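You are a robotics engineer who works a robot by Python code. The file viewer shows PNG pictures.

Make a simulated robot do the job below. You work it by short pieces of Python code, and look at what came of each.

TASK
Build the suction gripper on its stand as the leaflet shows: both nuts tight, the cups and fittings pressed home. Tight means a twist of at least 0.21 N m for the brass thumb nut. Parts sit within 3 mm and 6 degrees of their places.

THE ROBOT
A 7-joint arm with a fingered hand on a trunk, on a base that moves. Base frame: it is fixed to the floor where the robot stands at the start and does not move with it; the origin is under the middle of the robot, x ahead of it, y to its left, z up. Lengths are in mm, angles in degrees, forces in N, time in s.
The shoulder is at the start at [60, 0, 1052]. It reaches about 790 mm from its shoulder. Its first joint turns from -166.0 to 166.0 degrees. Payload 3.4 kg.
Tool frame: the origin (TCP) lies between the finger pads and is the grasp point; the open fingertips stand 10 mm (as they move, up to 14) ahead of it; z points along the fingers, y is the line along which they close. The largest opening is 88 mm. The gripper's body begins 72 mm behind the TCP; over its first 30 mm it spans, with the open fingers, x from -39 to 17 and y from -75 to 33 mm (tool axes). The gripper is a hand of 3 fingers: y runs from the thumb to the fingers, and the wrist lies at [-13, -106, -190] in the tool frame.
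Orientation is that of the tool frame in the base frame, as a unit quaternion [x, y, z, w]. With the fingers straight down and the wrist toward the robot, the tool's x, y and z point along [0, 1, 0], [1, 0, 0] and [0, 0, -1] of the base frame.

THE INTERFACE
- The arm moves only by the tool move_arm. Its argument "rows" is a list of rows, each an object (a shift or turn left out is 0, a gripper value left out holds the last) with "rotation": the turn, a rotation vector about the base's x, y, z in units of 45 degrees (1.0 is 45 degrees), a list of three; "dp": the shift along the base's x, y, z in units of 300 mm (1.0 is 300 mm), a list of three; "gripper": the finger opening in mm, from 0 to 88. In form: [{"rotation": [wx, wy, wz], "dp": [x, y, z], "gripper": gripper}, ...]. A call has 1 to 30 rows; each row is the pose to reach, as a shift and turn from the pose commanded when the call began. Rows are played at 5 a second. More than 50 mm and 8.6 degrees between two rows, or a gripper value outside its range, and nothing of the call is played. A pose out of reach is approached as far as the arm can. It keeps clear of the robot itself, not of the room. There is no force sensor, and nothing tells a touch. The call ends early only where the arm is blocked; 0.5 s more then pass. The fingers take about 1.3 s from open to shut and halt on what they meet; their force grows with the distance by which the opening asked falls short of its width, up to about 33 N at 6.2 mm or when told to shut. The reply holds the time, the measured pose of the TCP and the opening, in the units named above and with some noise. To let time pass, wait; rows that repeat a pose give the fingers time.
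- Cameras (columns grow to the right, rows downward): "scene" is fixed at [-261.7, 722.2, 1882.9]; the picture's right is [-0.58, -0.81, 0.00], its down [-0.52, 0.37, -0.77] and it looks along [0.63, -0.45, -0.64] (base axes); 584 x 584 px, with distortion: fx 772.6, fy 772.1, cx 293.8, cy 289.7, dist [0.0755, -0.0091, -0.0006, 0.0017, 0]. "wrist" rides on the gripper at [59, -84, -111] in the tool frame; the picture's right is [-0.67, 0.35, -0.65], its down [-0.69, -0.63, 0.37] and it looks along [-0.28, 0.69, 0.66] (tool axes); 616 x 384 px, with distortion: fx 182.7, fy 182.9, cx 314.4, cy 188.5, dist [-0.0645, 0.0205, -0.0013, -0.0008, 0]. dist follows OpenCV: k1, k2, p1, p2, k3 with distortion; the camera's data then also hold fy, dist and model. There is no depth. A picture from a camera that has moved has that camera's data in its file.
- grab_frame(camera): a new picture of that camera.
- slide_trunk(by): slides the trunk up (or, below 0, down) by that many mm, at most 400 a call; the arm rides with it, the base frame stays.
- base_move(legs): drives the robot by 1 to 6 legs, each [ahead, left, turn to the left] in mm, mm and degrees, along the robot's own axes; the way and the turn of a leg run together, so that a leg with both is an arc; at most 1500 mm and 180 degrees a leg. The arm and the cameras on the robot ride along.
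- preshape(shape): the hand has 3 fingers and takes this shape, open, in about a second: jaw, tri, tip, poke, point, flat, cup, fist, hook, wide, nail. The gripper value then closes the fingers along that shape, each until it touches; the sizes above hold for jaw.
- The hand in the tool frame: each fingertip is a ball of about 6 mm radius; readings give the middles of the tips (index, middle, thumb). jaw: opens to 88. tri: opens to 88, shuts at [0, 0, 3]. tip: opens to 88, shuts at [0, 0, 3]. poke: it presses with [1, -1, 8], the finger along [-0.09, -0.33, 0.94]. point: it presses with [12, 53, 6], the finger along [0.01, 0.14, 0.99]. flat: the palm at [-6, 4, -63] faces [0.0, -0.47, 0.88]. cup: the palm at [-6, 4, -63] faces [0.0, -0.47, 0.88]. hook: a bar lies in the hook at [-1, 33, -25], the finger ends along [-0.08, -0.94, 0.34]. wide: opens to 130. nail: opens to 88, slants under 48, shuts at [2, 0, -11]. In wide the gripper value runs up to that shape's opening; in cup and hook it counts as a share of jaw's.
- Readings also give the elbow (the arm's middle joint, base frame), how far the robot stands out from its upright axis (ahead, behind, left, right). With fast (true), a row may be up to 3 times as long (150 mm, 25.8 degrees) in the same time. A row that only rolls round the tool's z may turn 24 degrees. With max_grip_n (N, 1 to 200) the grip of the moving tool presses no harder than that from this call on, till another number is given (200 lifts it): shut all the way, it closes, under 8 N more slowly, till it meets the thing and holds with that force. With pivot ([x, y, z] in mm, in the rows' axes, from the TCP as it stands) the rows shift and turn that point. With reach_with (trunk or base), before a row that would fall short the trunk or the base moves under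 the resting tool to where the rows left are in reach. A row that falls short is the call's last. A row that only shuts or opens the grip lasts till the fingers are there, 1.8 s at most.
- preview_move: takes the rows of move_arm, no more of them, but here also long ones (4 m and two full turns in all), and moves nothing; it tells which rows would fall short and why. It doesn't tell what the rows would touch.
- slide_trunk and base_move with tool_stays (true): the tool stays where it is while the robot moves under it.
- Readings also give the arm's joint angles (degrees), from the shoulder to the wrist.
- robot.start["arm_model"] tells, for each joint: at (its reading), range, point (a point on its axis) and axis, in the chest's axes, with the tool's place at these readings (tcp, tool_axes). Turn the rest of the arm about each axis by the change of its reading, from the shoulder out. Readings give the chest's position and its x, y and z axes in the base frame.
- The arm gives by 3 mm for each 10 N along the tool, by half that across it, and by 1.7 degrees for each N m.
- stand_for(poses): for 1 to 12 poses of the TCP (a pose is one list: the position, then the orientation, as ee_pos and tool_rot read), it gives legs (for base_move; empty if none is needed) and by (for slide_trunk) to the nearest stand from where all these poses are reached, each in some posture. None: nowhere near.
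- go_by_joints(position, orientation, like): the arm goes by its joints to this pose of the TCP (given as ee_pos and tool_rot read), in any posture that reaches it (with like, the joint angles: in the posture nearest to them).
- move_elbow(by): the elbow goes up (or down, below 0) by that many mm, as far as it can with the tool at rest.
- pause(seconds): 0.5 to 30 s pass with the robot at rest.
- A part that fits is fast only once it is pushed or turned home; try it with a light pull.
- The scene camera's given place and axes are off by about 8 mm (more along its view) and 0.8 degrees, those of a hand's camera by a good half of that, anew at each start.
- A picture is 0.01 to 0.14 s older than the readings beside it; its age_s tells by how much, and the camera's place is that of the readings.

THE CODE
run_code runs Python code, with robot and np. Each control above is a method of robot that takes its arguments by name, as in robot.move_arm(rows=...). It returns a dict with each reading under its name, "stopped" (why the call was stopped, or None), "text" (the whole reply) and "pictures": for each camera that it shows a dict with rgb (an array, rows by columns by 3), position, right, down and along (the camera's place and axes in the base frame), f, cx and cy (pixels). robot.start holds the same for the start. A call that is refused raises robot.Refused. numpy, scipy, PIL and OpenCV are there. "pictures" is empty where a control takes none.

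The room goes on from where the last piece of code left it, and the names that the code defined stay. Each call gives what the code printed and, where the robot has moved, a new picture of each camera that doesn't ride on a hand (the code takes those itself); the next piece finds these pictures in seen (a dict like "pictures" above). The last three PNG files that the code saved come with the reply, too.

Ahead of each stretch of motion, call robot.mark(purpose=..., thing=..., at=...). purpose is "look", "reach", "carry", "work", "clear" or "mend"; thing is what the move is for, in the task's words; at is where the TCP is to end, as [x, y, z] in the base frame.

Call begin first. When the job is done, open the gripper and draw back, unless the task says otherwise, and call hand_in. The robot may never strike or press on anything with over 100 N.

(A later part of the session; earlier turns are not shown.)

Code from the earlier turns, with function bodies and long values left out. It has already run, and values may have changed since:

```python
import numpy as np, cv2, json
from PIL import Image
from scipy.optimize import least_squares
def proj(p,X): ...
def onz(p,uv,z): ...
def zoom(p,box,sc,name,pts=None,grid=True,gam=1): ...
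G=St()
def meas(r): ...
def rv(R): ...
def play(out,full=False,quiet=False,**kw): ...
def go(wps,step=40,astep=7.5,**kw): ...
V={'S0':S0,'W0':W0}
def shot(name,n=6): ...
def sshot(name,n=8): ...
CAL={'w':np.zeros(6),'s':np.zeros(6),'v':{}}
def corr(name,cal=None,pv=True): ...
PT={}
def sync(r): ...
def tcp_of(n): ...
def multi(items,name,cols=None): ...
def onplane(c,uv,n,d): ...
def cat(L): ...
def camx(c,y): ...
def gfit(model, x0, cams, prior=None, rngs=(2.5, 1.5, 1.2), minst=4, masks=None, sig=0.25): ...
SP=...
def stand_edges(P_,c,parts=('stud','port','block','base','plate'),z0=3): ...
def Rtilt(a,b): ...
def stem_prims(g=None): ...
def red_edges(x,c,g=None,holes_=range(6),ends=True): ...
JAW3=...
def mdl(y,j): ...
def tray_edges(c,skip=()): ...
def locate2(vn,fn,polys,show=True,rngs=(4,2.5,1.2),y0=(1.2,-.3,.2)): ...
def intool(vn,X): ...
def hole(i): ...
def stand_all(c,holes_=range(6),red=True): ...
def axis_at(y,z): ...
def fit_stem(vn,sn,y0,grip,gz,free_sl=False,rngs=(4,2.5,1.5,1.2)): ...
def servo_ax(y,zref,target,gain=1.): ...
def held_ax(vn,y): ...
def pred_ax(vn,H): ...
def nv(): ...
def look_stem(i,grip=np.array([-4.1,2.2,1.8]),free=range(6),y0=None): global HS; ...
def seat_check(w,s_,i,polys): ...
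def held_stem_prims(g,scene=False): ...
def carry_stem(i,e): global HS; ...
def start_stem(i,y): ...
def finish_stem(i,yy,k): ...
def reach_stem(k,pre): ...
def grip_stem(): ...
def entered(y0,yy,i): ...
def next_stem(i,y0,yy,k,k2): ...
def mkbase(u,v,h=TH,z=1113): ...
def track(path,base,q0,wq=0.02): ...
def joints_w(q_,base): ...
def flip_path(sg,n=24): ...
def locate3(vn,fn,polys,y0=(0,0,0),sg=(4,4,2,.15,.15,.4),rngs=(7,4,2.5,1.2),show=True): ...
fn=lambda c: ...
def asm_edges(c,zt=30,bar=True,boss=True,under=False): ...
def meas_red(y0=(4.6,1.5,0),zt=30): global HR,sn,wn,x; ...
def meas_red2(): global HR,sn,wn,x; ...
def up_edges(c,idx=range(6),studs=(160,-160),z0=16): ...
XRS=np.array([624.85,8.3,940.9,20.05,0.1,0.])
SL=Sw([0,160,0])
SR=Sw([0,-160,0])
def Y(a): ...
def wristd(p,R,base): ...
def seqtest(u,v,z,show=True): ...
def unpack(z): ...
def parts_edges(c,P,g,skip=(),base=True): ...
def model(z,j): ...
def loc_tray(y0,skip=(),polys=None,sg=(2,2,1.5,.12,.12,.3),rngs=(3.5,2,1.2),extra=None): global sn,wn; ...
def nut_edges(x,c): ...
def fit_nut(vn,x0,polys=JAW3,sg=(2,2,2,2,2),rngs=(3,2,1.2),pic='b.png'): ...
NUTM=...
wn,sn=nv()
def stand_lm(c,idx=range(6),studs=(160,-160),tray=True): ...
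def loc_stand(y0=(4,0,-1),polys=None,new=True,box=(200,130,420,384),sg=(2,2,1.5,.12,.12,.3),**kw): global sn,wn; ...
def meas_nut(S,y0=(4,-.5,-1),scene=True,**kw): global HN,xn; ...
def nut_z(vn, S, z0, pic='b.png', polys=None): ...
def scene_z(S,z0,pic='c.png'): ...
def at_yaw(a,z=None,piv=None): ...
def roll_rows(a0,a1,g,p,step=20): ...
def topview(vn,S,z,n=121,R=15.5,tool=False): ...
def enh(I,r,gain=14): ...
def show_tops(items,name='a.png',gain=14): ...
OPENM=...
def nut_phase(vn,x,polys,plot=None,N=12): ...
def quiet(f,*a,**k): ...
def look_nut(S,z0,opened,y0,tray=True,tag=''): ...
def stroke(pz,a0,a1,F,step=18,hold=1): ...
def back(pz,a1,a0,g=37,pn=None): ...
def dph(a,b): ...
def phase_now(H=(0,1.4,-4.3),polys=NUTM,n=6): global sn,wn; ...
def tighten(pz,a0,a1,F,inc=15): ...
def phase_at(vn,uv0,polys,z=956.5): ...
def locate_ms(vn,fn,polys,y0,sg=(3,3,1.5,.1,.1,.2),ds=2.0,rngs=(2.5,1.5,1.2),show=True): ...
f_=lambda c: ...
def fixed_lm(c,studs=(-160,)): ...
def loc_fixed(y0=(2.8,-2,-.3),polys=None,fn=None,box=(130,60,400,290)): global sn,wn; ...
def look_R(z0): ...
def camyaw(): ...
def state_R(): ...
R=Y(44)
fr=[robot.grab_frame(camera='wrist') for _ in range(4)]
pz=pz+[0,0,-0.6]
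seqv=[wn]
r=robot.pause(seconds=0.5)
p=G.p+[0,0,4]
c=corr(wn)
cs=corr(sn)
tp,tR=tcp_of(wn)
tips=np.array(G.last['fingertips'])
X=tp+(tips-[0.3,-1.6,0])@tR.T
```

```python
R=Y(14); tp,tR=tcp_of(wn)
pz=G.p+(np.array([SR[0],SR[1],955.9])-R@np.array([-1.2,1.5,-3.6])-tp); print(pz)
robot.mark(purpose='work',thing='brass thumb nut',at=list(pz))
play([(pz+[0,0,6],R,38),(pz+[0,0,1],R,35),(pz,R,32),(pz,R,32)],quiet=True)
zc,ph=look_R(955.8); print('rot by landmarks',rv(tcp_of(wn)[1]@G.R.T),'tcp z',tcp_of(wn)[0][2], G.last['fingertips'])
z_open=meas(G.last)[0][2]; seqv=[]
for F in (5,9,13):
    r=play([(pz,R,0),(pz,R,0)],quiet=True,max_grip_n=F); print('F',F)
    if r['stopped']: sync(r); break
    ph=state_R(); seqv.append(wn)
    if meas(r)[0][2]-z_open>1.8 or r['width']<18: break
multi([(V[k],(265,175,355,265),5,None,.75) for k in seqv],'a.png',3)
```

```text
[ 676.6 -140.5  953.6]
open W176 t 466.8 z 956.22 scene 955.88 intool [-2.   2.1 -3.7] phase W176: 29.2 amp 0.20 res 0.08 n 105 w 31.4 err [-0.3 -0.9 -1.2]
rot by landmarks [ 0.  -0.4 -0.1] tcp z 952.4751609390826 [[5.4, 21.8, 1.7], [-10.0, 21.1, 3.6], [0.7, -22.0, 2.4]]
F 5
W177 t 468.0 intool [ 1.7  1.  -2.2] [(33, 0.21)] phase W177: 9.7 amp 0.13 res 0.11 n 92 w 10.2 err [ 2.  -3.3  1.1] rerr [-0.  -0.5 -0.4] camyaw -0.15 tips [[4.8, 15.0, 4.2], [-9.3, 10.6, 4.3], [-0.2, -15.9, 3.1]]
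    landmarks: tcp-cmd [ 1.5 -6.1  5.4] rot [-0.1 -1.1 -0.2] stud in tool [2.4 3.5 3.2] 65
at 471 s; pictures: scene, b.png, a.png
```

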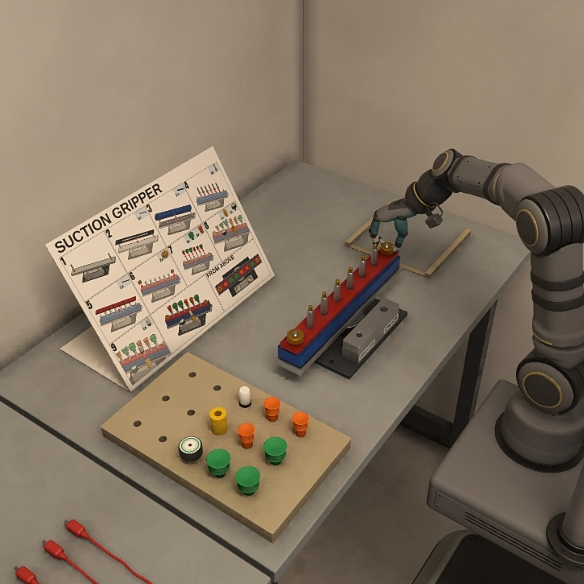

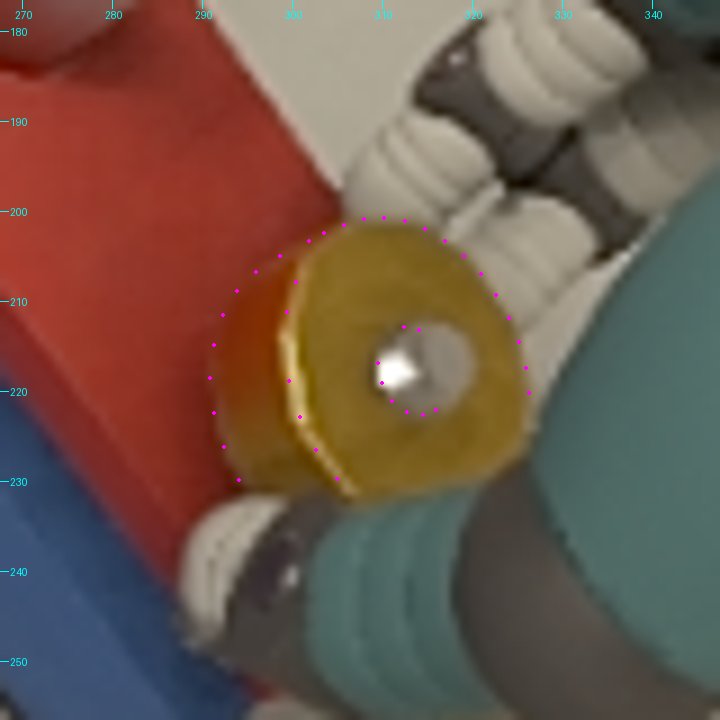

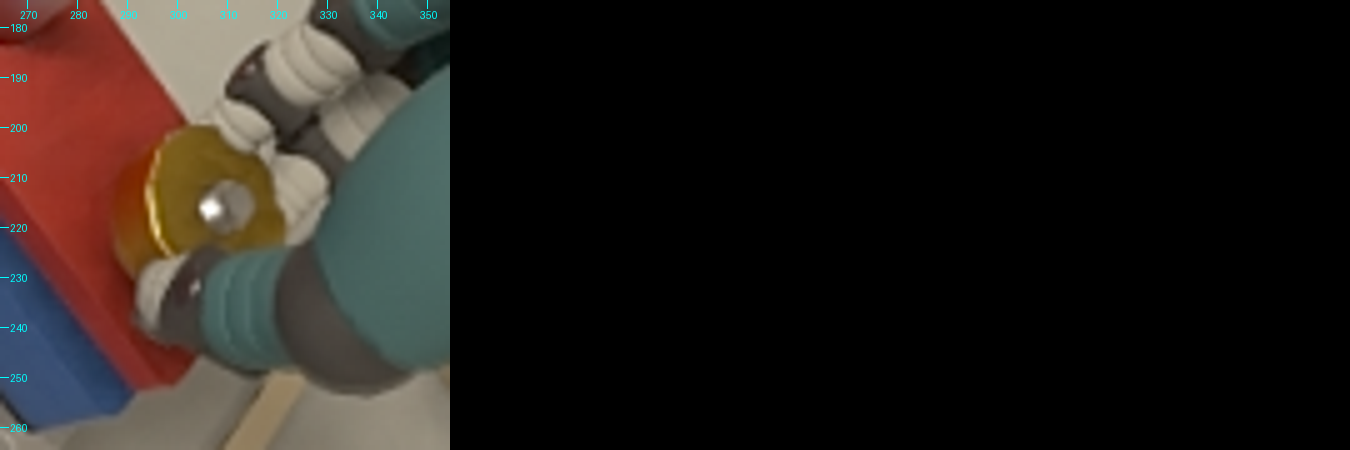

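```python
def quick(tag):
    global wn,sn
    wn,sn=nv(); shot(wn,1); r=G.last; p_,R_=meas(r); CAL['v'][wn]=np.zeros(6)
    print(tag,wn,'t',r['t'],'w',r['width'],'err',np.round(p_-G.p,1),'rerr',np.round(rv(R_@G.R.T),2),'camyaw',round(camyaw(),2),r['fingertips'],r['chest position'])
seqv=[]; a=14
for b in (4,-6,-16):
    r=play(roll_rows(a,b,0,pz,10),quiet=True,max_grip_n=10); a=b
    if r['stopped']: sync(r); break
    quick(f'yaw {b}'); seqv.append(wn)
    e=meas(r)[0]-G.p
    if np.linalg.norm(e)>7.5 or r['width']<5: break
r=play([(G.p,G.R,36),(G.p,G.R,36)],quiet=True); quick('open'); seqv.append(wn)
multi([(V[k],(265,175,355,265),4,None,.75) for k in seqv],'c.png',4)
```

```text
yaw 4 W178 t 476.1 w 12.1 err [ 1.4 -1.7  1.4] rerr [ 0.2 -0.7  0.3] camyaw 0.08 [[5.1, 14.2, 2.9], [-9.5, 12.0, 3.5], [-3.4, -13.8, 2.8]] [176.5, -143.0, 977.9]
yaw -6 W179 t 478.1 w 10.5 err [1.  0.3 2.1] rerr [ 0.2 -0.7  0.2] camyaw 0.25 [[5.6, 13.2, 4.5], [-10.1, 12.8, 4.4], [-6.0, -14.1, 1.9]] [176.9, -143.2, 976.8]
yaw -16 W180 t 479.9 w 10.5 err [ 1.5 -0.6  2.1] rerr [ 0.1 -0.4  0.4] camyaw 0.46 [[5.9, 11.2, 2.6], [-8.6, 12.6, 4.3], [-8.4, -13.4, 2.9]] [177.1, -142.9, 976.8]
open W181 t 482.6 w 36.1 err [-0.6 -0.4 -0.2] rerr [ 0.1 -0.2  0.1] camyaw 0.14 [[4.3, 24.5, 2.7], [-10.2, 23.9, 3.5], [-0.3, -24.9, 1.0]] [177.1, -143.1, 976.8]
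at 483 s; pictures: scene, c.png
```

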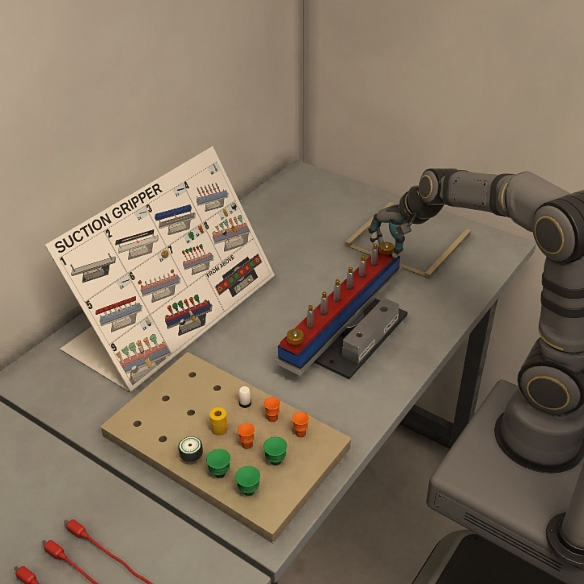

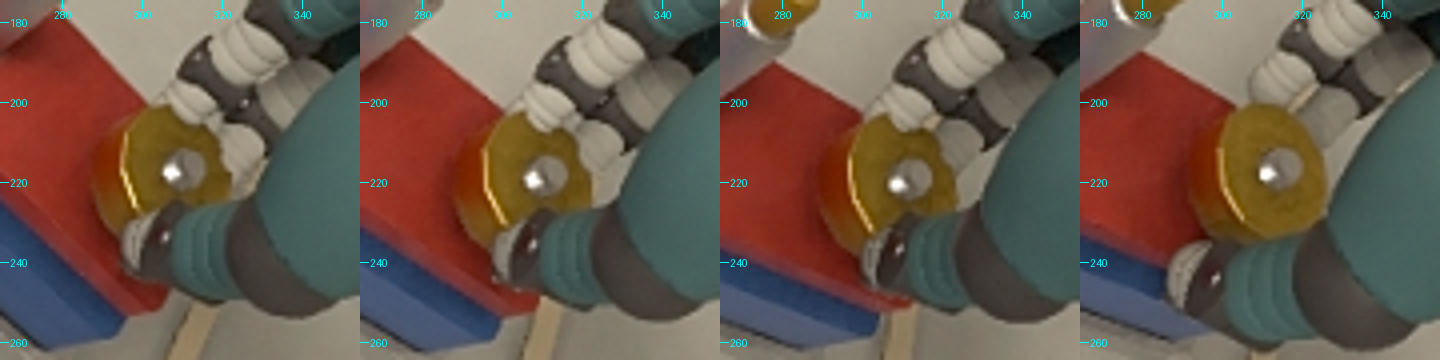

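```python
wn,sn=nv(); shot(wn,12); CAL['v'][wn]=np.zeros(6)
ph_,x_=phase_at(wn,(313.5,217.5),OPENM)
its=[]
for vn,uv0,pl in [('W164',(311,218),OPENM),('W176',(313,217.5),OPENM),('W178',(308,218),NUTM),('W179',(309,220),NUTM),('W180',(310,221),NUTM),(wn,(313.5,217.5),OPENM)]:
    ph_,x_=phase_at(vn,uv0,pl); I,r=topview(vn,x_,x_[2],R=18); its.append(np.clip(I/I.max(),0,1)**.7*255)
im=Image.fromarray(np.vstack([np.hstack(its[:3]),np.hstack(its[3:])]).astype(np.uint8)); im.resize((int(im.width*3.5),int(im.height*3.5)),Image.BICUBIC).save('a.png')
sshot(sn); print(scene_z(SR,955.8,pic=None),scene_z(SL,955.8,pic=None))
```

```text
W182 [-1.9  2.6 -3.8] [(25, 0.1)] phase W182: 26.5 amp 0.22 res 0.10 n 86
W164 [-0.5  0.5 -3.4] [(28, 0.13)] phase W164: 28.1 amp 0.15 res 0.09 n 108
W176 [-2.   1.7 -4.3] [(29, 0.18)] phase W176: 29.9 amp 0.21 res 0.09 n 104
W178 [ 0.3  0.6 -2.2] [(25, 0.29)] phase W178: 3.7 amp 0.33 res 0.13 n 81
W179 [-0.7 -0.3 -1.8] [(25, 0.3)] phase W179: 25.3 amp 0.23 res 0.10 n 85
W180 [-1.2 -1.2 -3.2] [(21, 0.18)] phase W180: 21.4 amp 0.43 res 0.20 n 75
W182 [-1.9  2.6 -3.8] [(25, 0.1)] phase W182: 26.5 amp 0.22 res 0.10 n 86
scene z [956.17  -0.56] [0.15 0.19] [(57, 0.25)]
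scene z [955.27   0.07] [0.14 0.12] [(55, 0.19)]
956.1686144468148 955.2733901907087
at 483 s; pictures: a.png
```

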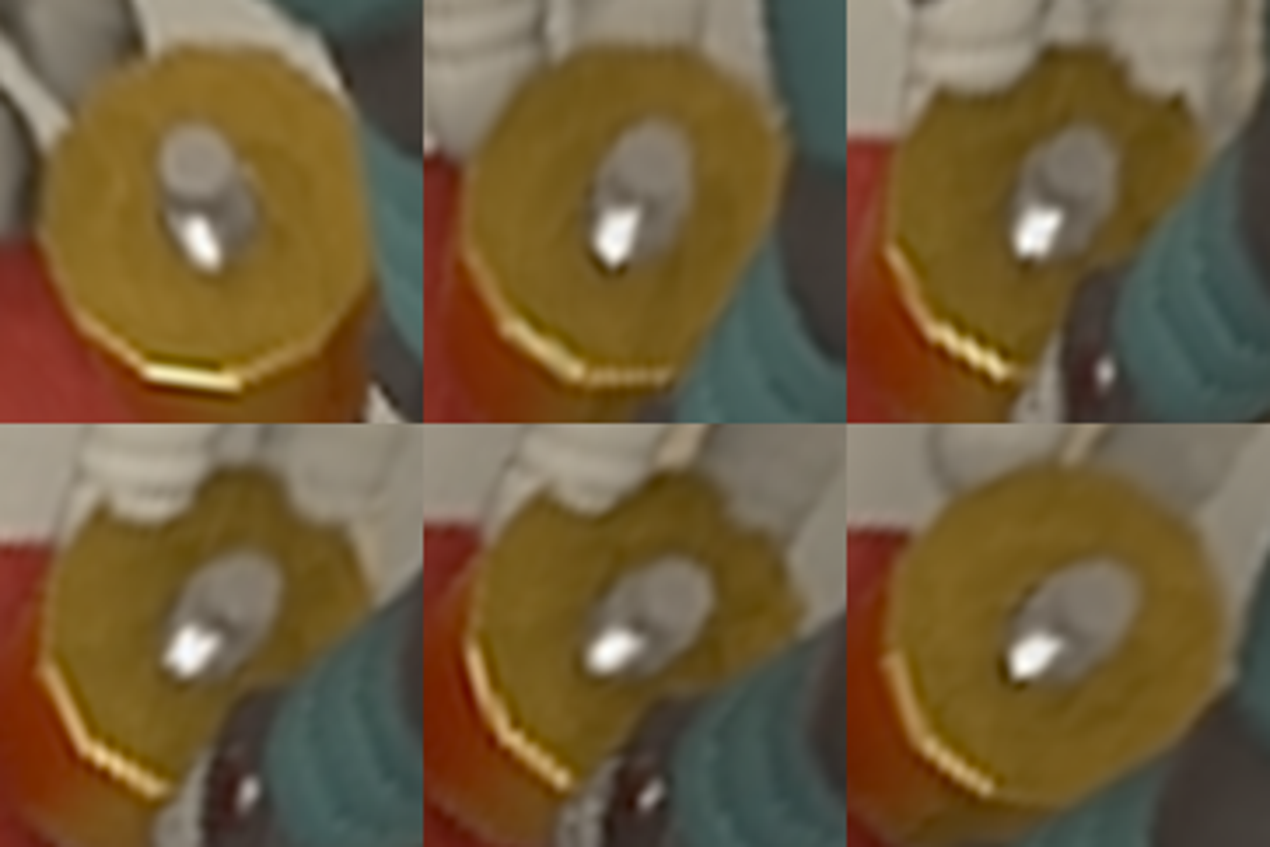

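```python
XRS2=np.array([623.9,8.1,940.2,20.1,0,0.1])
def lm_all(c):
    return cat([up_edges(c,range(6),()),red_edges(XRS,c,ends=False),stand_edges(SP,c,('port','block','base'))])
def rel_rot(vn):
    c0=corr(vn,pv=False); y0=np.array([2.3,-1.5,0,0,0,0.])
    y=quiet(locate_ms,vn,lm_all,list(JAW3)+[[(280,195),(335,195),(335,240),(280,240)]],(2.3,-1.5,0),sg=(4,4,3,.6,.6,.6),ds=2,rngs=(3,2,1.2))
    tp,tR=tcp_of(vn); 
    with np.printoptions(precision=2): print(vn,'tcp-cmd',tp-V[vn]['cp'],'rot',rv(tR@V[vn]['cR'].T),'reading',rv(V[vn]['tR']@V[vn]['cR'].T),int(gfit.ok[0].sum()))
for vn in ['W154','W155','W156','W157','W158','W159','W175','W176','W178','W179','W180','W181','W182']: rel_rot(vn)
print('left nut')
for vn in ['W99','W100','W101','W102','W117','W118','W119','W120']: rel_rot(vn)
```

```text
W154 tcp-cmd [ 0.06 -1.06  2.14] rot [ 0.13 -0.51 -0.65] reading [ 0.24  0.08 -0.32] 335
W155 tcp-cmd [ 0.64 -0.42  1.56] rot [ 0.04 -0.51 -0.23] reading [ 0.33 -0.09 -0.17] 302
W156 tcp-cmd [ 1.   -1.55  2.4 ] rot [-0.27 -0.73 -0.07] reading [ 0.14 -0.29 -0.03] 261
W157 tcp-cmd [ 1.64 -1.32  1.7 ] rot [-0.28 -0.39  0.  ] reading [-0.1  -0.21 -0.06] 230
W158 tcp-cmd [ 1.15 -0.29  0.97] rot [-0.02 -0.49  0.19] reading [ 0.06 -0.32  0.12] 176
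W159 tcp-cmd [ 0.67 -0.32  0.94] rot [-0.36 -0.38 -0.49] reading [-0.07 -0.25 -0.15] 131
W175 tcp-cmd [ 0.56 -1.24 -0.71] rot [-0.04 -0.51 -0.19] reading [ 0.09 -0.31 -0.26] 232
W176 tcp-cmd [ 0.02 -1.07 -1.  ] rot [ 0.05 -0.86 -0.06] reading [-0.06 -0.36 -0.21] 210
W178 tcp-cmd [ 0.77 -2.66  2.8 ] rot [-0.02 -1.12 -0.06] reading [ 0.23 -0.7   0.28] 182
W179 tcp-cmd [ 1.24 -1.01  2.53] rot [ 0.21 -1.12  0.22] reading [ 0.17 -0.71  0.16] 170
W180 tcp-cmd [ 1.05 -0.18  3.7 ] rot [-0.77 -1.24  0.05] reading [ 0.09 -0.4   0.4 ] 152
W181 tcp-cmd [ 0.19 -0.75 -0.94] rot [-0.32 -0.56 -0.14] reading [ 0.09 -0.24  0.07] 146
W182 tcp-cmd [ 0.13 -0.89 -0.52] rot [-0.6  -0.58 -0.25] reading [ 0.09 -0.24  0.07] 142
left nut
W99 tcp-cmd [1.49 0.27 0.15] rot [-0.19  0.13 -0.52] reading [ 0.22 -0.13 -0.23] 90
W100 tcp-cmd [1.24 0.72 0.35] rot [-0.2   0.23 -0.18] reading [ 0.11 -0.03  0.08] 97
W101 tcp-cmd [1.11 1.45 0.2 ] rot [-0.17  0.08 -0.61] reading [ 0.06 -0.15 -0.06] 138
W102 tcp-cmd [0.13 1.   0.73] rot [ 0.11 -0.18 -0.06] reading [-0.02 -0.26 -0.07] 256
W117 tcp-cmd [ 1.12 -0.28  1.6 ] rot [-0.27  0.05 -0.15] reading [ 0.09 -0.24  0.  ] 83
W118 tcp-cmd [-0.17  0.52  1.94] rot [-0.06  0.47  0.06] reading [0.   0.   0.14] 90
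W119 tcp-cmd [-0.15  2.04  2.1 ] rot [0.41 0.24 0.32] reading [ 0.28 -0.23  0.48] 104
W120 tcp-cmd [0.04 2.41 0.6 ] rot [-0.07 -0.18  0.6 ] reading [ 0.15 -0.21  0.84] 148
at 483 s; pictures: none, as the robot has not moved
```

```python
print(PT['leafBR'],PT['leafTR'],PT['leafTL'])
zoom(V['W182'],(0,0,616,384),2,'a.png',gam=.8)
```

```text
[839.7  24.4 855.4] [ 982.1   73.1 1115.5] [ 850.1  471.  1115.7]
at 483 s; pictures: a.png
```

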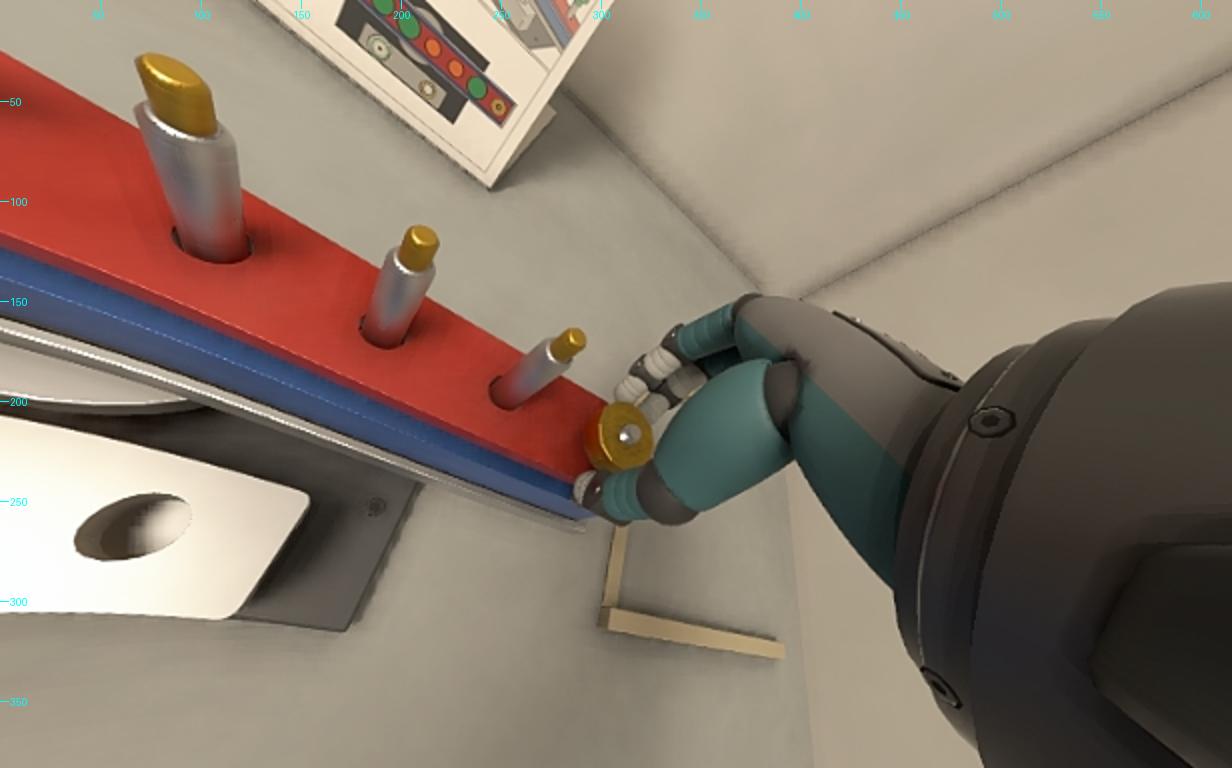

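```python
def relpose(va,vb,regions):
    ca=corr(va); A=np.clip(V[va]['rgb'],0,255).astype(np.uint8); B=np.clip(V[vb]['rgb'],0,255).astype(np.uint8)
    ga,gb=[cv2.resize(cv2.cvtColor(I,cv2.COLOR_RGB2GRAY),None,fx=2,fy=2,interpolation=cv2.INTER_CUBIC) for I in(A,B)]
    X=[];U=[]
    for poly,dep in regions:
        m=np.zeros(ga.shape,np.uint8); cv2.fillPoly(m,[(np.array(poly)*2).astype(np.int32)],255)
        pts=cv2.goodFeaturesToTrack(ga,25,0.08,8,mask=m,blockSize=7)
        if pts is None: continue
        p2,st,er=cv2.calcOpticalFlowPyrLK(ga,gb,pts,None,winSize=(21,21),maxLevel=2)
        for a_,b_,s_ in zip(pts[:,0],p2[:,0],st[:,0]):
            if s_: X.append(dep(ca,(a_+.5)/2-.5)); U.append((b_+.5)/2-.5)
    X=np.array(X);U=np.array(U)
    o=least_squares(lambda y:(proj(camx(ca,y),X)-U).ravel(),np.zeros(6),loss='soft_l1',f_scale=.15); sd=np.sqrt(np.diag(np.linalg.inv(o.jac.T@o.jac)))*.15
    with np.printoptions(precision=2): print(va,'->',vb,o.x,'sd',sd,len(X),np.median(np.abs(o.fun)))
n_=np.cross(PT['leafTR']-PT['leafBR'],PT['leafTL']-PT['leafTR']); n_/=np.linalg.norm(n_)
regs=[([(165,3),(295,3),(245,88)],lambda c,u:onplane(c,u,n_,n_@PT['leafBR'])),
      ([(292,295),(400,310),(400,335),(292,320)],lambda c,u:onz(c,u,857)),
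      ([(30,240),(105,235),(160,235),(160,262),(100,290),(30,290)],lambda c,u:onz(c,u,901)),
      ([(175,240),(200,240),(200,265),(180,320),(160,320)],lambda c,u:onz(c,u,855)),
      ([(82,110),(130,110),(130,135),(82,135)],lambda c,u:onz(c,u,941)),([(175,155),(205,155),(205,178),(175,178)],lambda c,u:onz(c,u,941)),([(240,185),(265,185),(265,208),(240,208)],lambda c,u:onz(c,u,941))]
relpose('W182','W180',regs); relpose('W182','W181',regs)
```

```text
W182 -> W180 [ 0.4   0.2   2.5   0.   -0.32  0.31] sd [0.05 0.06 0.06 0.02 0.02 0.01] 82 0.11209049694394935
W182 -> W181 [-0.01  0.02  0.   -0.01 -0.    0.  ] sd [0.04 0.04 0.04 0.01 0.01 0.01] 82 0.009981911020346956
at 483 s; pictures: none, as the robot has not moved
```

```python
robot.mark(purpose='work',thing='brass thumb nut',at=list(pz))
pz=pz+Y(25)@[0.5,0,0]+[0,0,-0.2]
play([(pz,Y(-8),36)]+roll_rows(-8,28,34,pz,18)+[(pz,Y(28),30)],quiet=True,max_grip_n=12); quick('open'); w_open0=wn
seqv=[]; a=28
r=play([(pz,Y(28),0),(pz,Y(18),0),(pz,Y(8),0),(pz,Y(-2),0)],quiet=True); a=-2
quick(f'yaw {a}'); seqv.append(wn)
for b in (-9,-16):
    e=meas(G.last)[0]-G.p; dfl=(camyaw()+rv(meas(G.last)[1]@G.R.T)[2])/2
    if r['stopped'] or np.linalg.norm(e)>6 or G.last['width']<6 or dfl>0.7: break
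    r=play(roll_rows(a,b,0,pz,10),quiet=True); a=b
    quick(f'yaw {b}'); seqv.append(wn)
if r['stopped']: sync(r)
r=play([(G.p,G.R,36),(G.p,G.R,36)],quiet=True); quick('open'); seqv.append(wn)
multi([(V[k],(265,175,355,265),4,None,.75) for k in seqv],'c.png',4)
if abs(a+16)<1: relpose(seqv[-1],seqv[-2],regs)
```

```text
open W183 t 484.4 w 30.4 err [-0.4 -0.7 -0.5] rerr [ 0.5 -0.2 -0.1] camyaw -0.08 [[5.3, 19.5, 3.0], [-8.9, 20.9, 2.6], [0.0, -22.2, 2.4]] [177.2, -143.1, 976.8]
yaw -2 W184 t 486.2 w 11.9 err [-0.9  2.5  0.8] rerr [ 0.4 -0.4  0.3] camyaw 0.26 [[7.6, 8.4, 3.5], [-11.0, 14.1, 4.1], [3.1, -12.0, 1.9]] [175.6, -141.6, 977.5]
yaw -9 W185 t 488.2 w 8.1 err [-1.2  4.1  3.6] rerr [ 0.4 -0.5  0.2] camyaw 0.31 [[6.9, 5.0, 4.3], [-9.6, 14.5, 5.4], [1.4, -11.9, 2.4]] [175.5, -141.3, 977.5]
yaw -16 W186 t 490.2 w 8.0 err [-0.8  4.4  3.7] rerr [ 0.2 -0.5  0.5] camyaw 0.4 [[6.9, 3.4, 3.9], [-10.2, 15.8, 6.5], [-0.2, -12.1, 2.4]] [175.3, -142.0, 976.2]
open W187 t 492.7 w 36.4 err [-0.2 -0.9 -0.6] rerr [ 0.  -0.2  0.1] camyaw -0.03 [[5.0, 24.0, 3.1], [-9.0, 23.9, 2.6], [-0.4, -24.4, 2.2]] [176.2, -144.2, 976.8]
W187 -> W186 [-1.24  5.78  4.11  0.32 -0.22  0.33] sd [0.07 0.07 0.07 0.02 0.02 0.01] 92 0.15820535671446123
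at 493 s; pictures: scene, c.png
```

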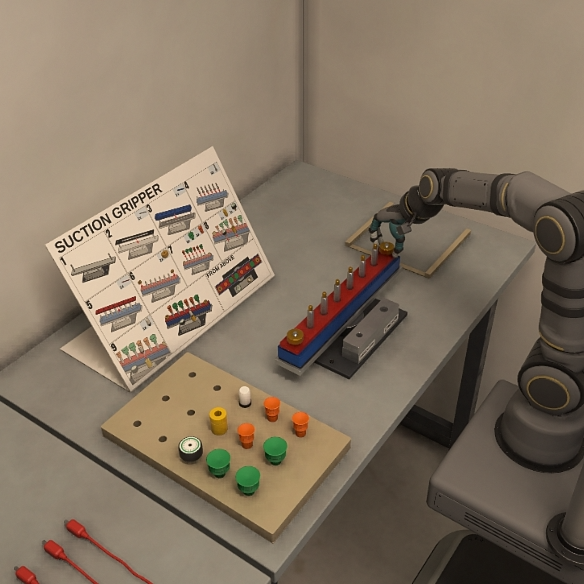

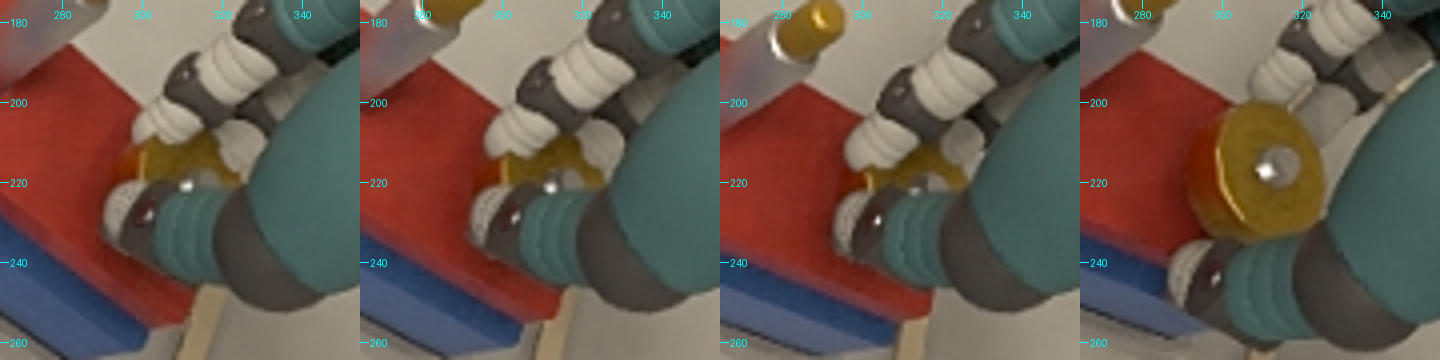

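```python
wn,sn=nv(); shot(wn,12); CAL['v'][wn]=np.zeros(6)
its=[]
for vn,uv0,pl in [('W182',(313.5,217.5),OPENM),('W183',(313,217.5),OPENM),('W184',(311,221),NUTM),(wn,(313,217.5),OPENM)]:
    ph_,x_=phase_at(vn,uv0,pl); I,r=topview(vn,x_,x_[2],R=18); its.append(np.clip(I/I.max(),0,1)**.7*255)
im=Image.fromarray(np.hstack(its).astype(np.uint8)); im.resize((int(im.width*3),int(im.height*3)),Image.BICUBIC).save('a.png')
sshot(sn); print(scene_z(SR,955.8,pic=None))
multi([(V[k],(285,195,335,240),12,None,.75) for k in ['W182',wn]],'b.png',2)
```

```text
W182 [-1.9  2.4 -4. ] [(24, 0.1)] phase W182: 26.6 amp 0.24 res 0.10 n 86
W183 [-2.2  1.7 -4.3] [(27, 0.1)] phase W183: 28.1 amp 0.08 res 0.11 n 106
W184 [ 0.5 -0.7 -3.4] [(20, 0.51)] phase W184: 1.9 amp 0.20 res 0.12 n 77
W188 [-1.   2.6 -3.9] [(28, 0.15)] phase W188: 28.0 amp 0.27 res 0.07 n 97
scene z [956.09  -0.18] [0.15 0.19] [(58, 0.22)]
956.0936676019886
at 493 s; pictures: a.png, b.png
```

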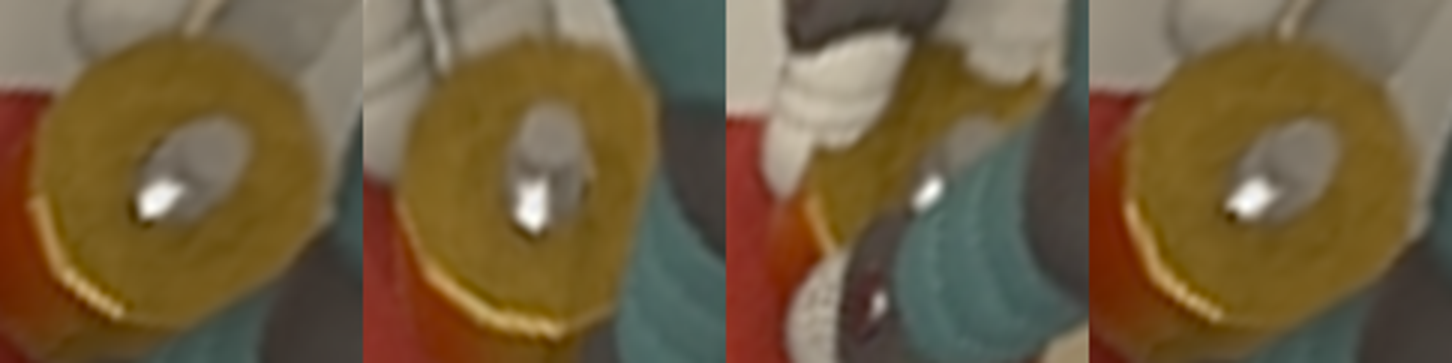

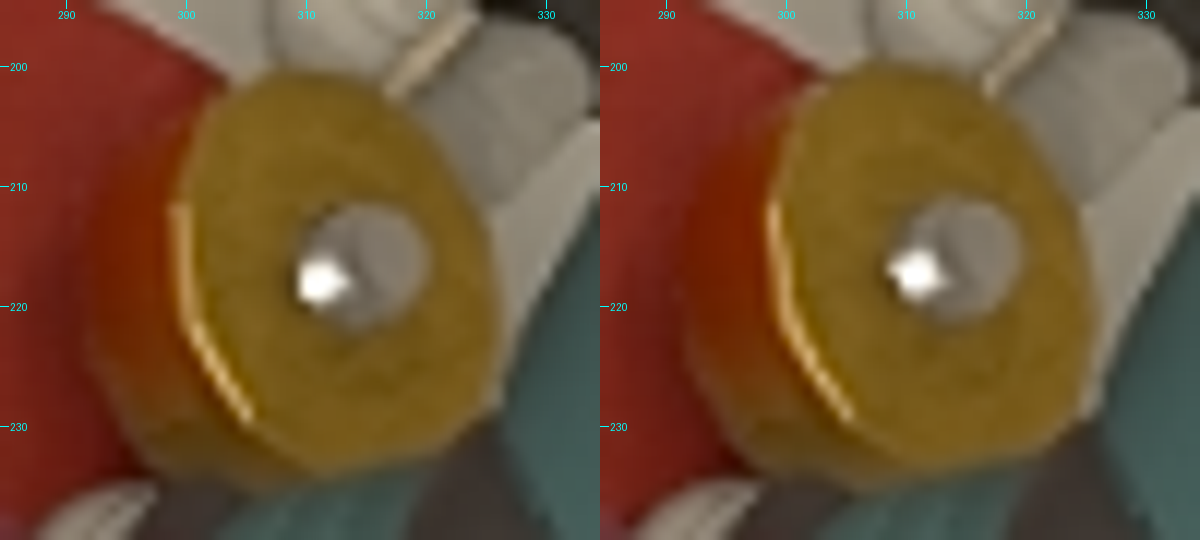

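```python
robot.mark(purpose='work',thing='brass thumb nut',at=list(pz))
p0=pz+Y(19)@[-2.0,0,0]+[0,0,-0.3]
play([(p0,Y(-8),36)]+roll_rows(-8,19,33,p0,14)+[(p0,Y(19),30)],quiet=True,max_grip_n=18); quick('open'); 
ph_,x_=phase_at(wn,(313,217),OPENM)
p1=p0+[0,0,-1.5]
r=play([(p0,Y(19),0),(p1,Y(11),0),(p1,Y(2),0),(p1,Y(-7),0),(p1,Y(-16),0)],quiet=True); seqv=[]
quick('twisted'); seqv.append(wn)
if r['stopped']: sync(r)
r=play([(G.p,G.R,36),(G.p,G.R,36)],quiet=True); quick('open'); seqv.append(wn)
multi([(V[k],(265,175,355,265),5,None,.75) for k in seqv],'c.png',4)
relpose(seqv[-1],seqv[-2],regs)
wn,sn=nv(); shot(wn,10); CAL['v'][wn]=np.zeros(6); ph_,x_=phase_at(wn,(313,217.5),OPENM)
```

```text
open W189 t 494.5 w 30.3 err [-0.2 -1.  -0.7] rerr [ 0.4 -0.2  0.2] camyaw -0.01 [[5.6, 20.9, 2.7], [-8.9, 21.2, 2.7], [-0.5, -21.9, 1.4]] [176.2, -144.2, 976.8]
W189 [-0.3  1.3 -4.2] [(28, 0.19)] phase W189: 28.9 amp 0.19 res 0.07 n 106
twisted W190 t 496.4 w 8.5 err [ 0.1 -2.6  3.1] rerr [ 0.2 -0.6  0.2] camyaw 0.22 [[7.3, 14.1, 3.5], [-9.8, 9.1, 2.8], [-6.4, -11.5, 1.1]] [176.2, -143.0, 977.5]
open W191 t 499.1 w 35.0 err [ 0.4 -1.5 -0.4] rerr [ 0.2 -0.3  0.2] camyaw 0.31 [[4.8, 23.2, 3.2], [-9.7, 23.9, 2.8], [0.1, -24.8, 2.7]] [175.6, -144.1, 977.4]
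W191 -> W190 [-0.84 -2.67  3.35  0.22 -0.08  0.01] sd [0.07 0.07 0.06 0.02 0.02 0.01] 93 0.1748008810746029
W192 [-0.1  1.6 -5.3] [(24, 0.2)] phase W192: 25.2 amp 0.28 res 0.07 n 88
at 501 s; pictures: scene, c.png
```

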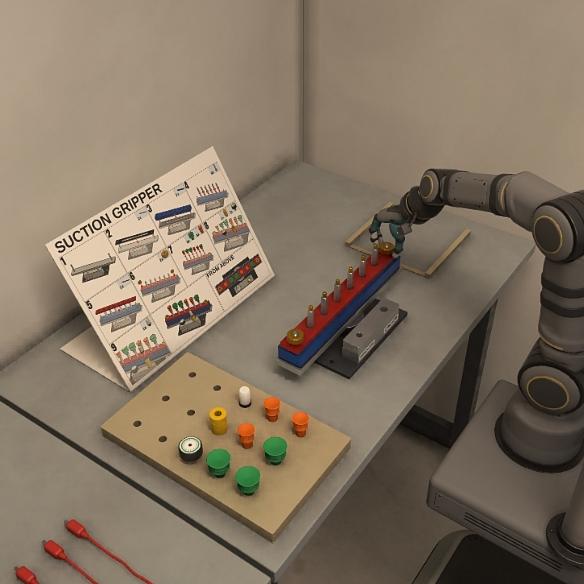

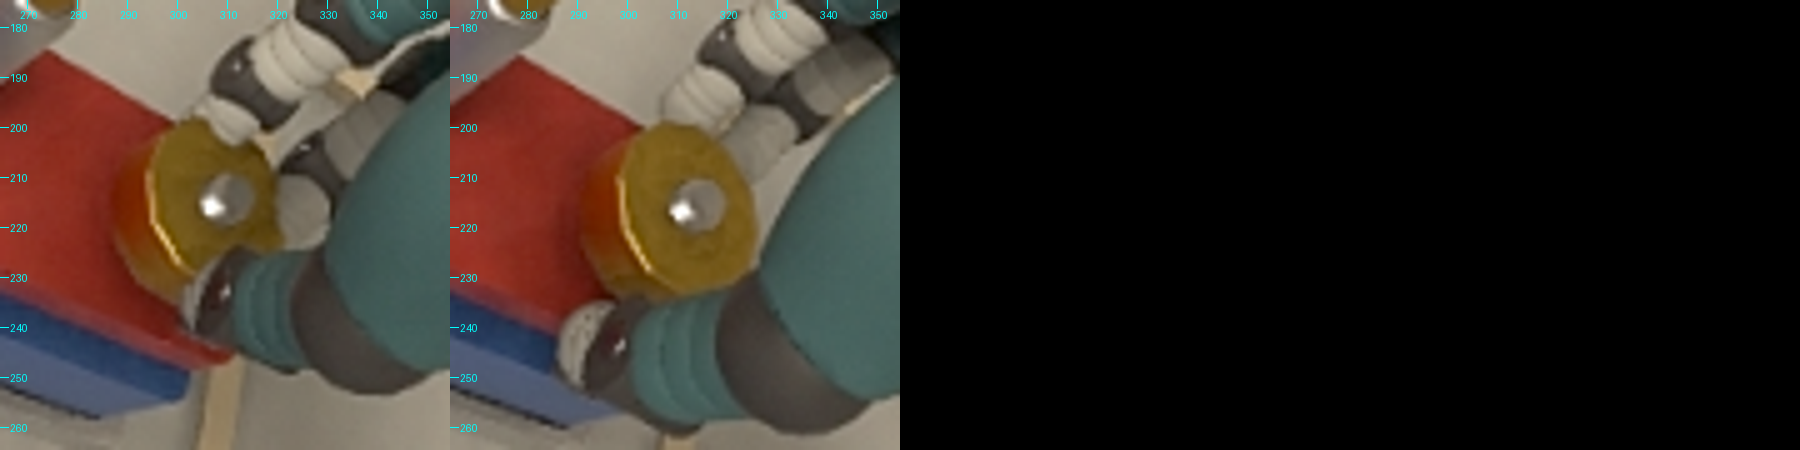

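```python
robot.mark(purpose='work',thing='brass thumb nut',at=list(pz))
pz=G.p+[0,0,4.6]+Y(28)@[0.9,0,0]
play([(pz,Y(-8),36)]+roll_rows(-8,28,34,pz,18)+[(pz,Y(28),30)],quiet=True,max_grip_n=6)
zc,ph=look_R(955.8); print('tcp z',tcp_of(wn)[0][2], G.last['fingertips'])
r=play([(pz,Y(28),0),(pz,Y(28),0)],quiet=True); quick('shut'); seqv=[wn]
multi([(V[k],(265,175,355,265),5,None,.75) for k in seqv],'c.png',1)
```

```text
open W193 t 503.1 z 956.08 scene 955.84 intool [-0.6  2.  -0.4] phase W193: 28.2 amp 0.16 res 0.07 n 105 w 30.9 err [-0.3 -0.9  0.3]
tcp z 955.6688734242373 [[4.6, 20.3, 3.1], [-8.9, 19.4, 2.8], [-0.5, -20.8, 1.2]]
shut W194 t 504.3 w 11.8 err [-1.   2.5  1.5] rerr [ 0.5 -0.2  0.2] camyaw 0.28 [[5.3, 12.1, 3.9], [-9.0, 13.1, 4.7], [0.4, -17.3, 3.0]] [176.8, -141.2, 977.5]
at 506 s; pictures: scene, a.png, b.png, c.png
```

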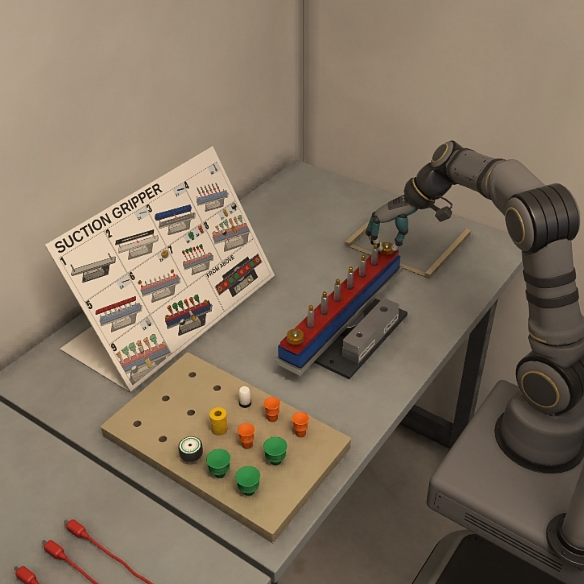

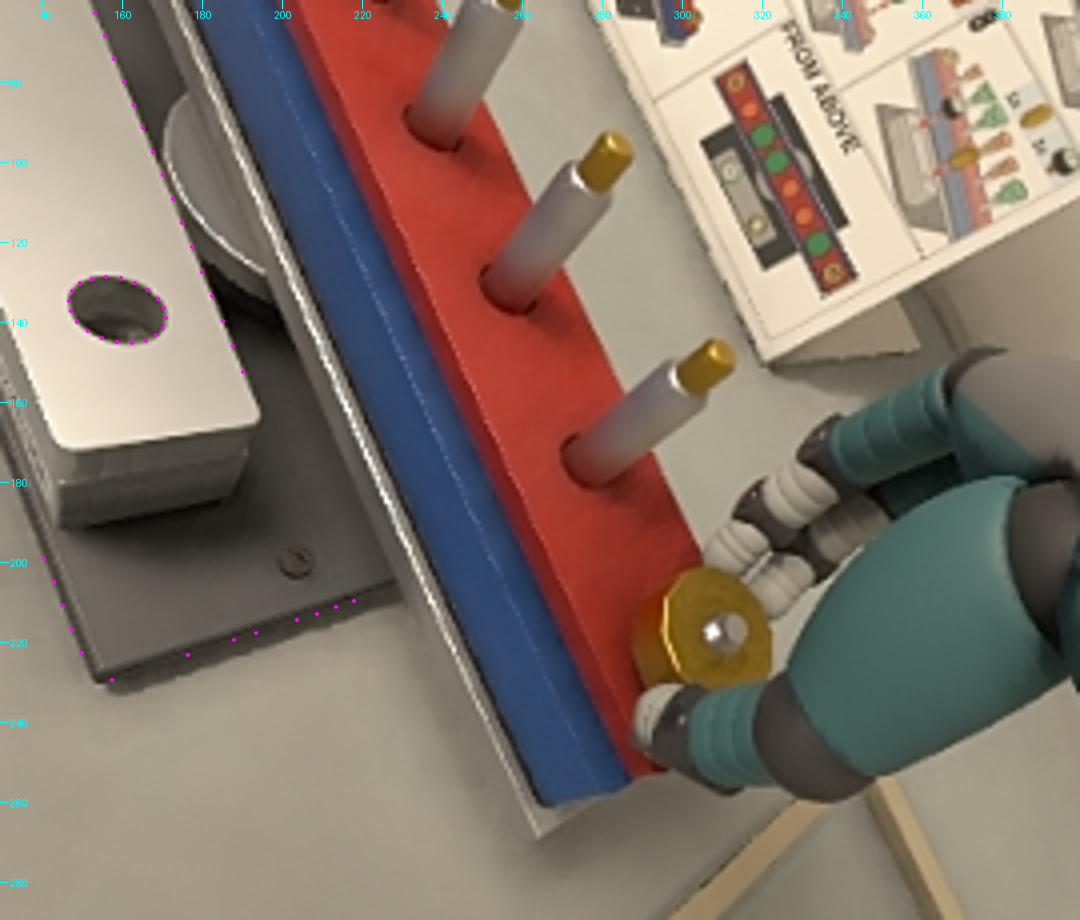

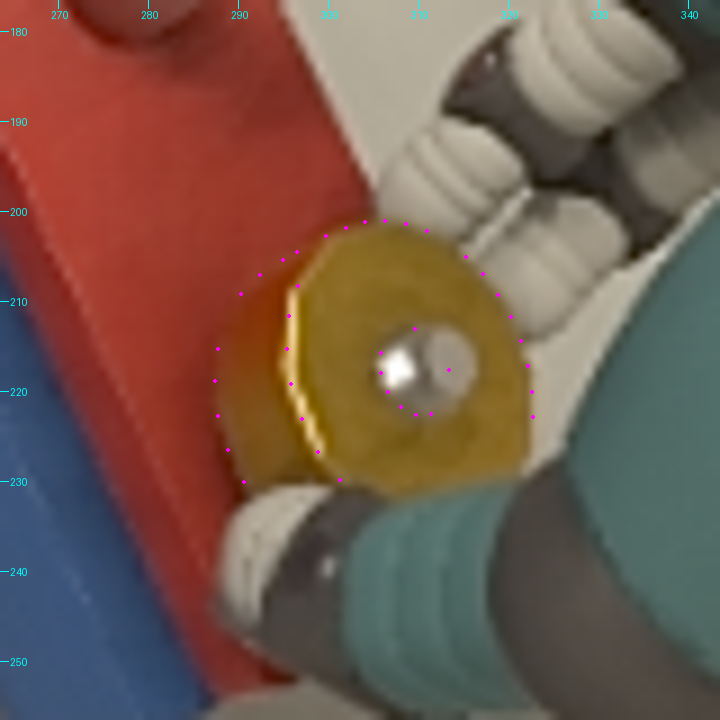

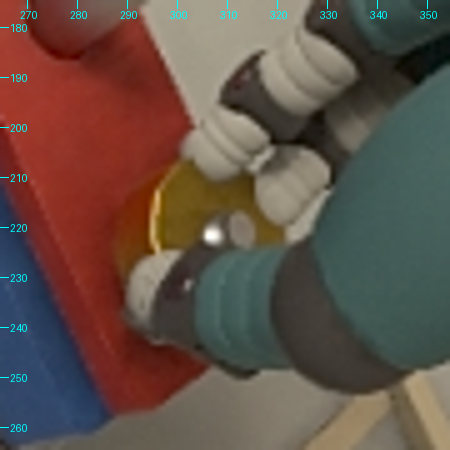

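```python
robot.mark(purpose='clear',thing='brass thumb nut',at=list(G.p+[0,0,55]))
play([(G.p,G.R,36),(G.p+[0,0,12],G.R,38)],quiet=True)
R=Y(35); OFF=np.array([1.5,-1.0,-0.8])
pl=np.array([SL[0],SL[1],956.3])-R@np.array([-0.6,1.4,-3.4])-OFF
robot.mark(purpose='reach',thing='brass thumb nut',at=list(pl))
a_=G.p.copy(); hi=1012
wp=[(np.r_[a_[:2],992],Y(28),38),(np.r_[(a_+(pl-a_)*0.08)[:2],hi],Y(29),38),(np.r_[(a_+(pl-a_)*0.93)[:2],hi],Y(34),38),(np.r_[pl[:2],990],R,38),(pl+[0,0,16],R,38),(pl+[0,0,16],R,38)]
go(wp,step=40,full=True)
def fixed_lmL(c): return cat([stand_edges(SP,c,('port','block','base')),up_edges(c,[0,1],())])
y=loc_fixed(y0=(3,-1.3,0),fn=fixed_lmL,box=(120,130,420,384))
xn=nut_z(wn,SL,956.3,polys=OPENM); nut_phase(wn,xn,OPENM)
```

```text
t 510.8 pos [567.8 156.8 966.8] err [ 0.6 -1.4 -2.9] rerr [0.11, -0.03, 0.04] w 37.7 stop None
  J [-15.0, 0.6, -1.9, 110.7, 22.7, 35.8, -36.5] elb [264.6, -104.2, 1240.1] base [179.8, -140.1, 19.9] chest [175.8, -143.3, 977.1] tips [[5.8, 23.7, 3.1], [-9.4, 24.9, 3.5], [0.2, -25.5, 1.9]]
W195
loc W195 [ 1.39  0.92  0.62 -0.34 -0.14  0.02] [0.33 0.3  0.15] [(67, 0.22)] tcp-cmd [ 1.37 -0.71 -2.72] [-0.24 -0.09  0.02]
nut on stud [-0.67  1.19] [956.4    0.42  -0.03] 0.2837432596681032 [(43, 0.31)] in tool [ 0.4   1.86 10.58]
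phase W195: 12.8 amp 0.18 res 0.06 n 120
at 511 s; pictures: scene, a.png, b.png
```

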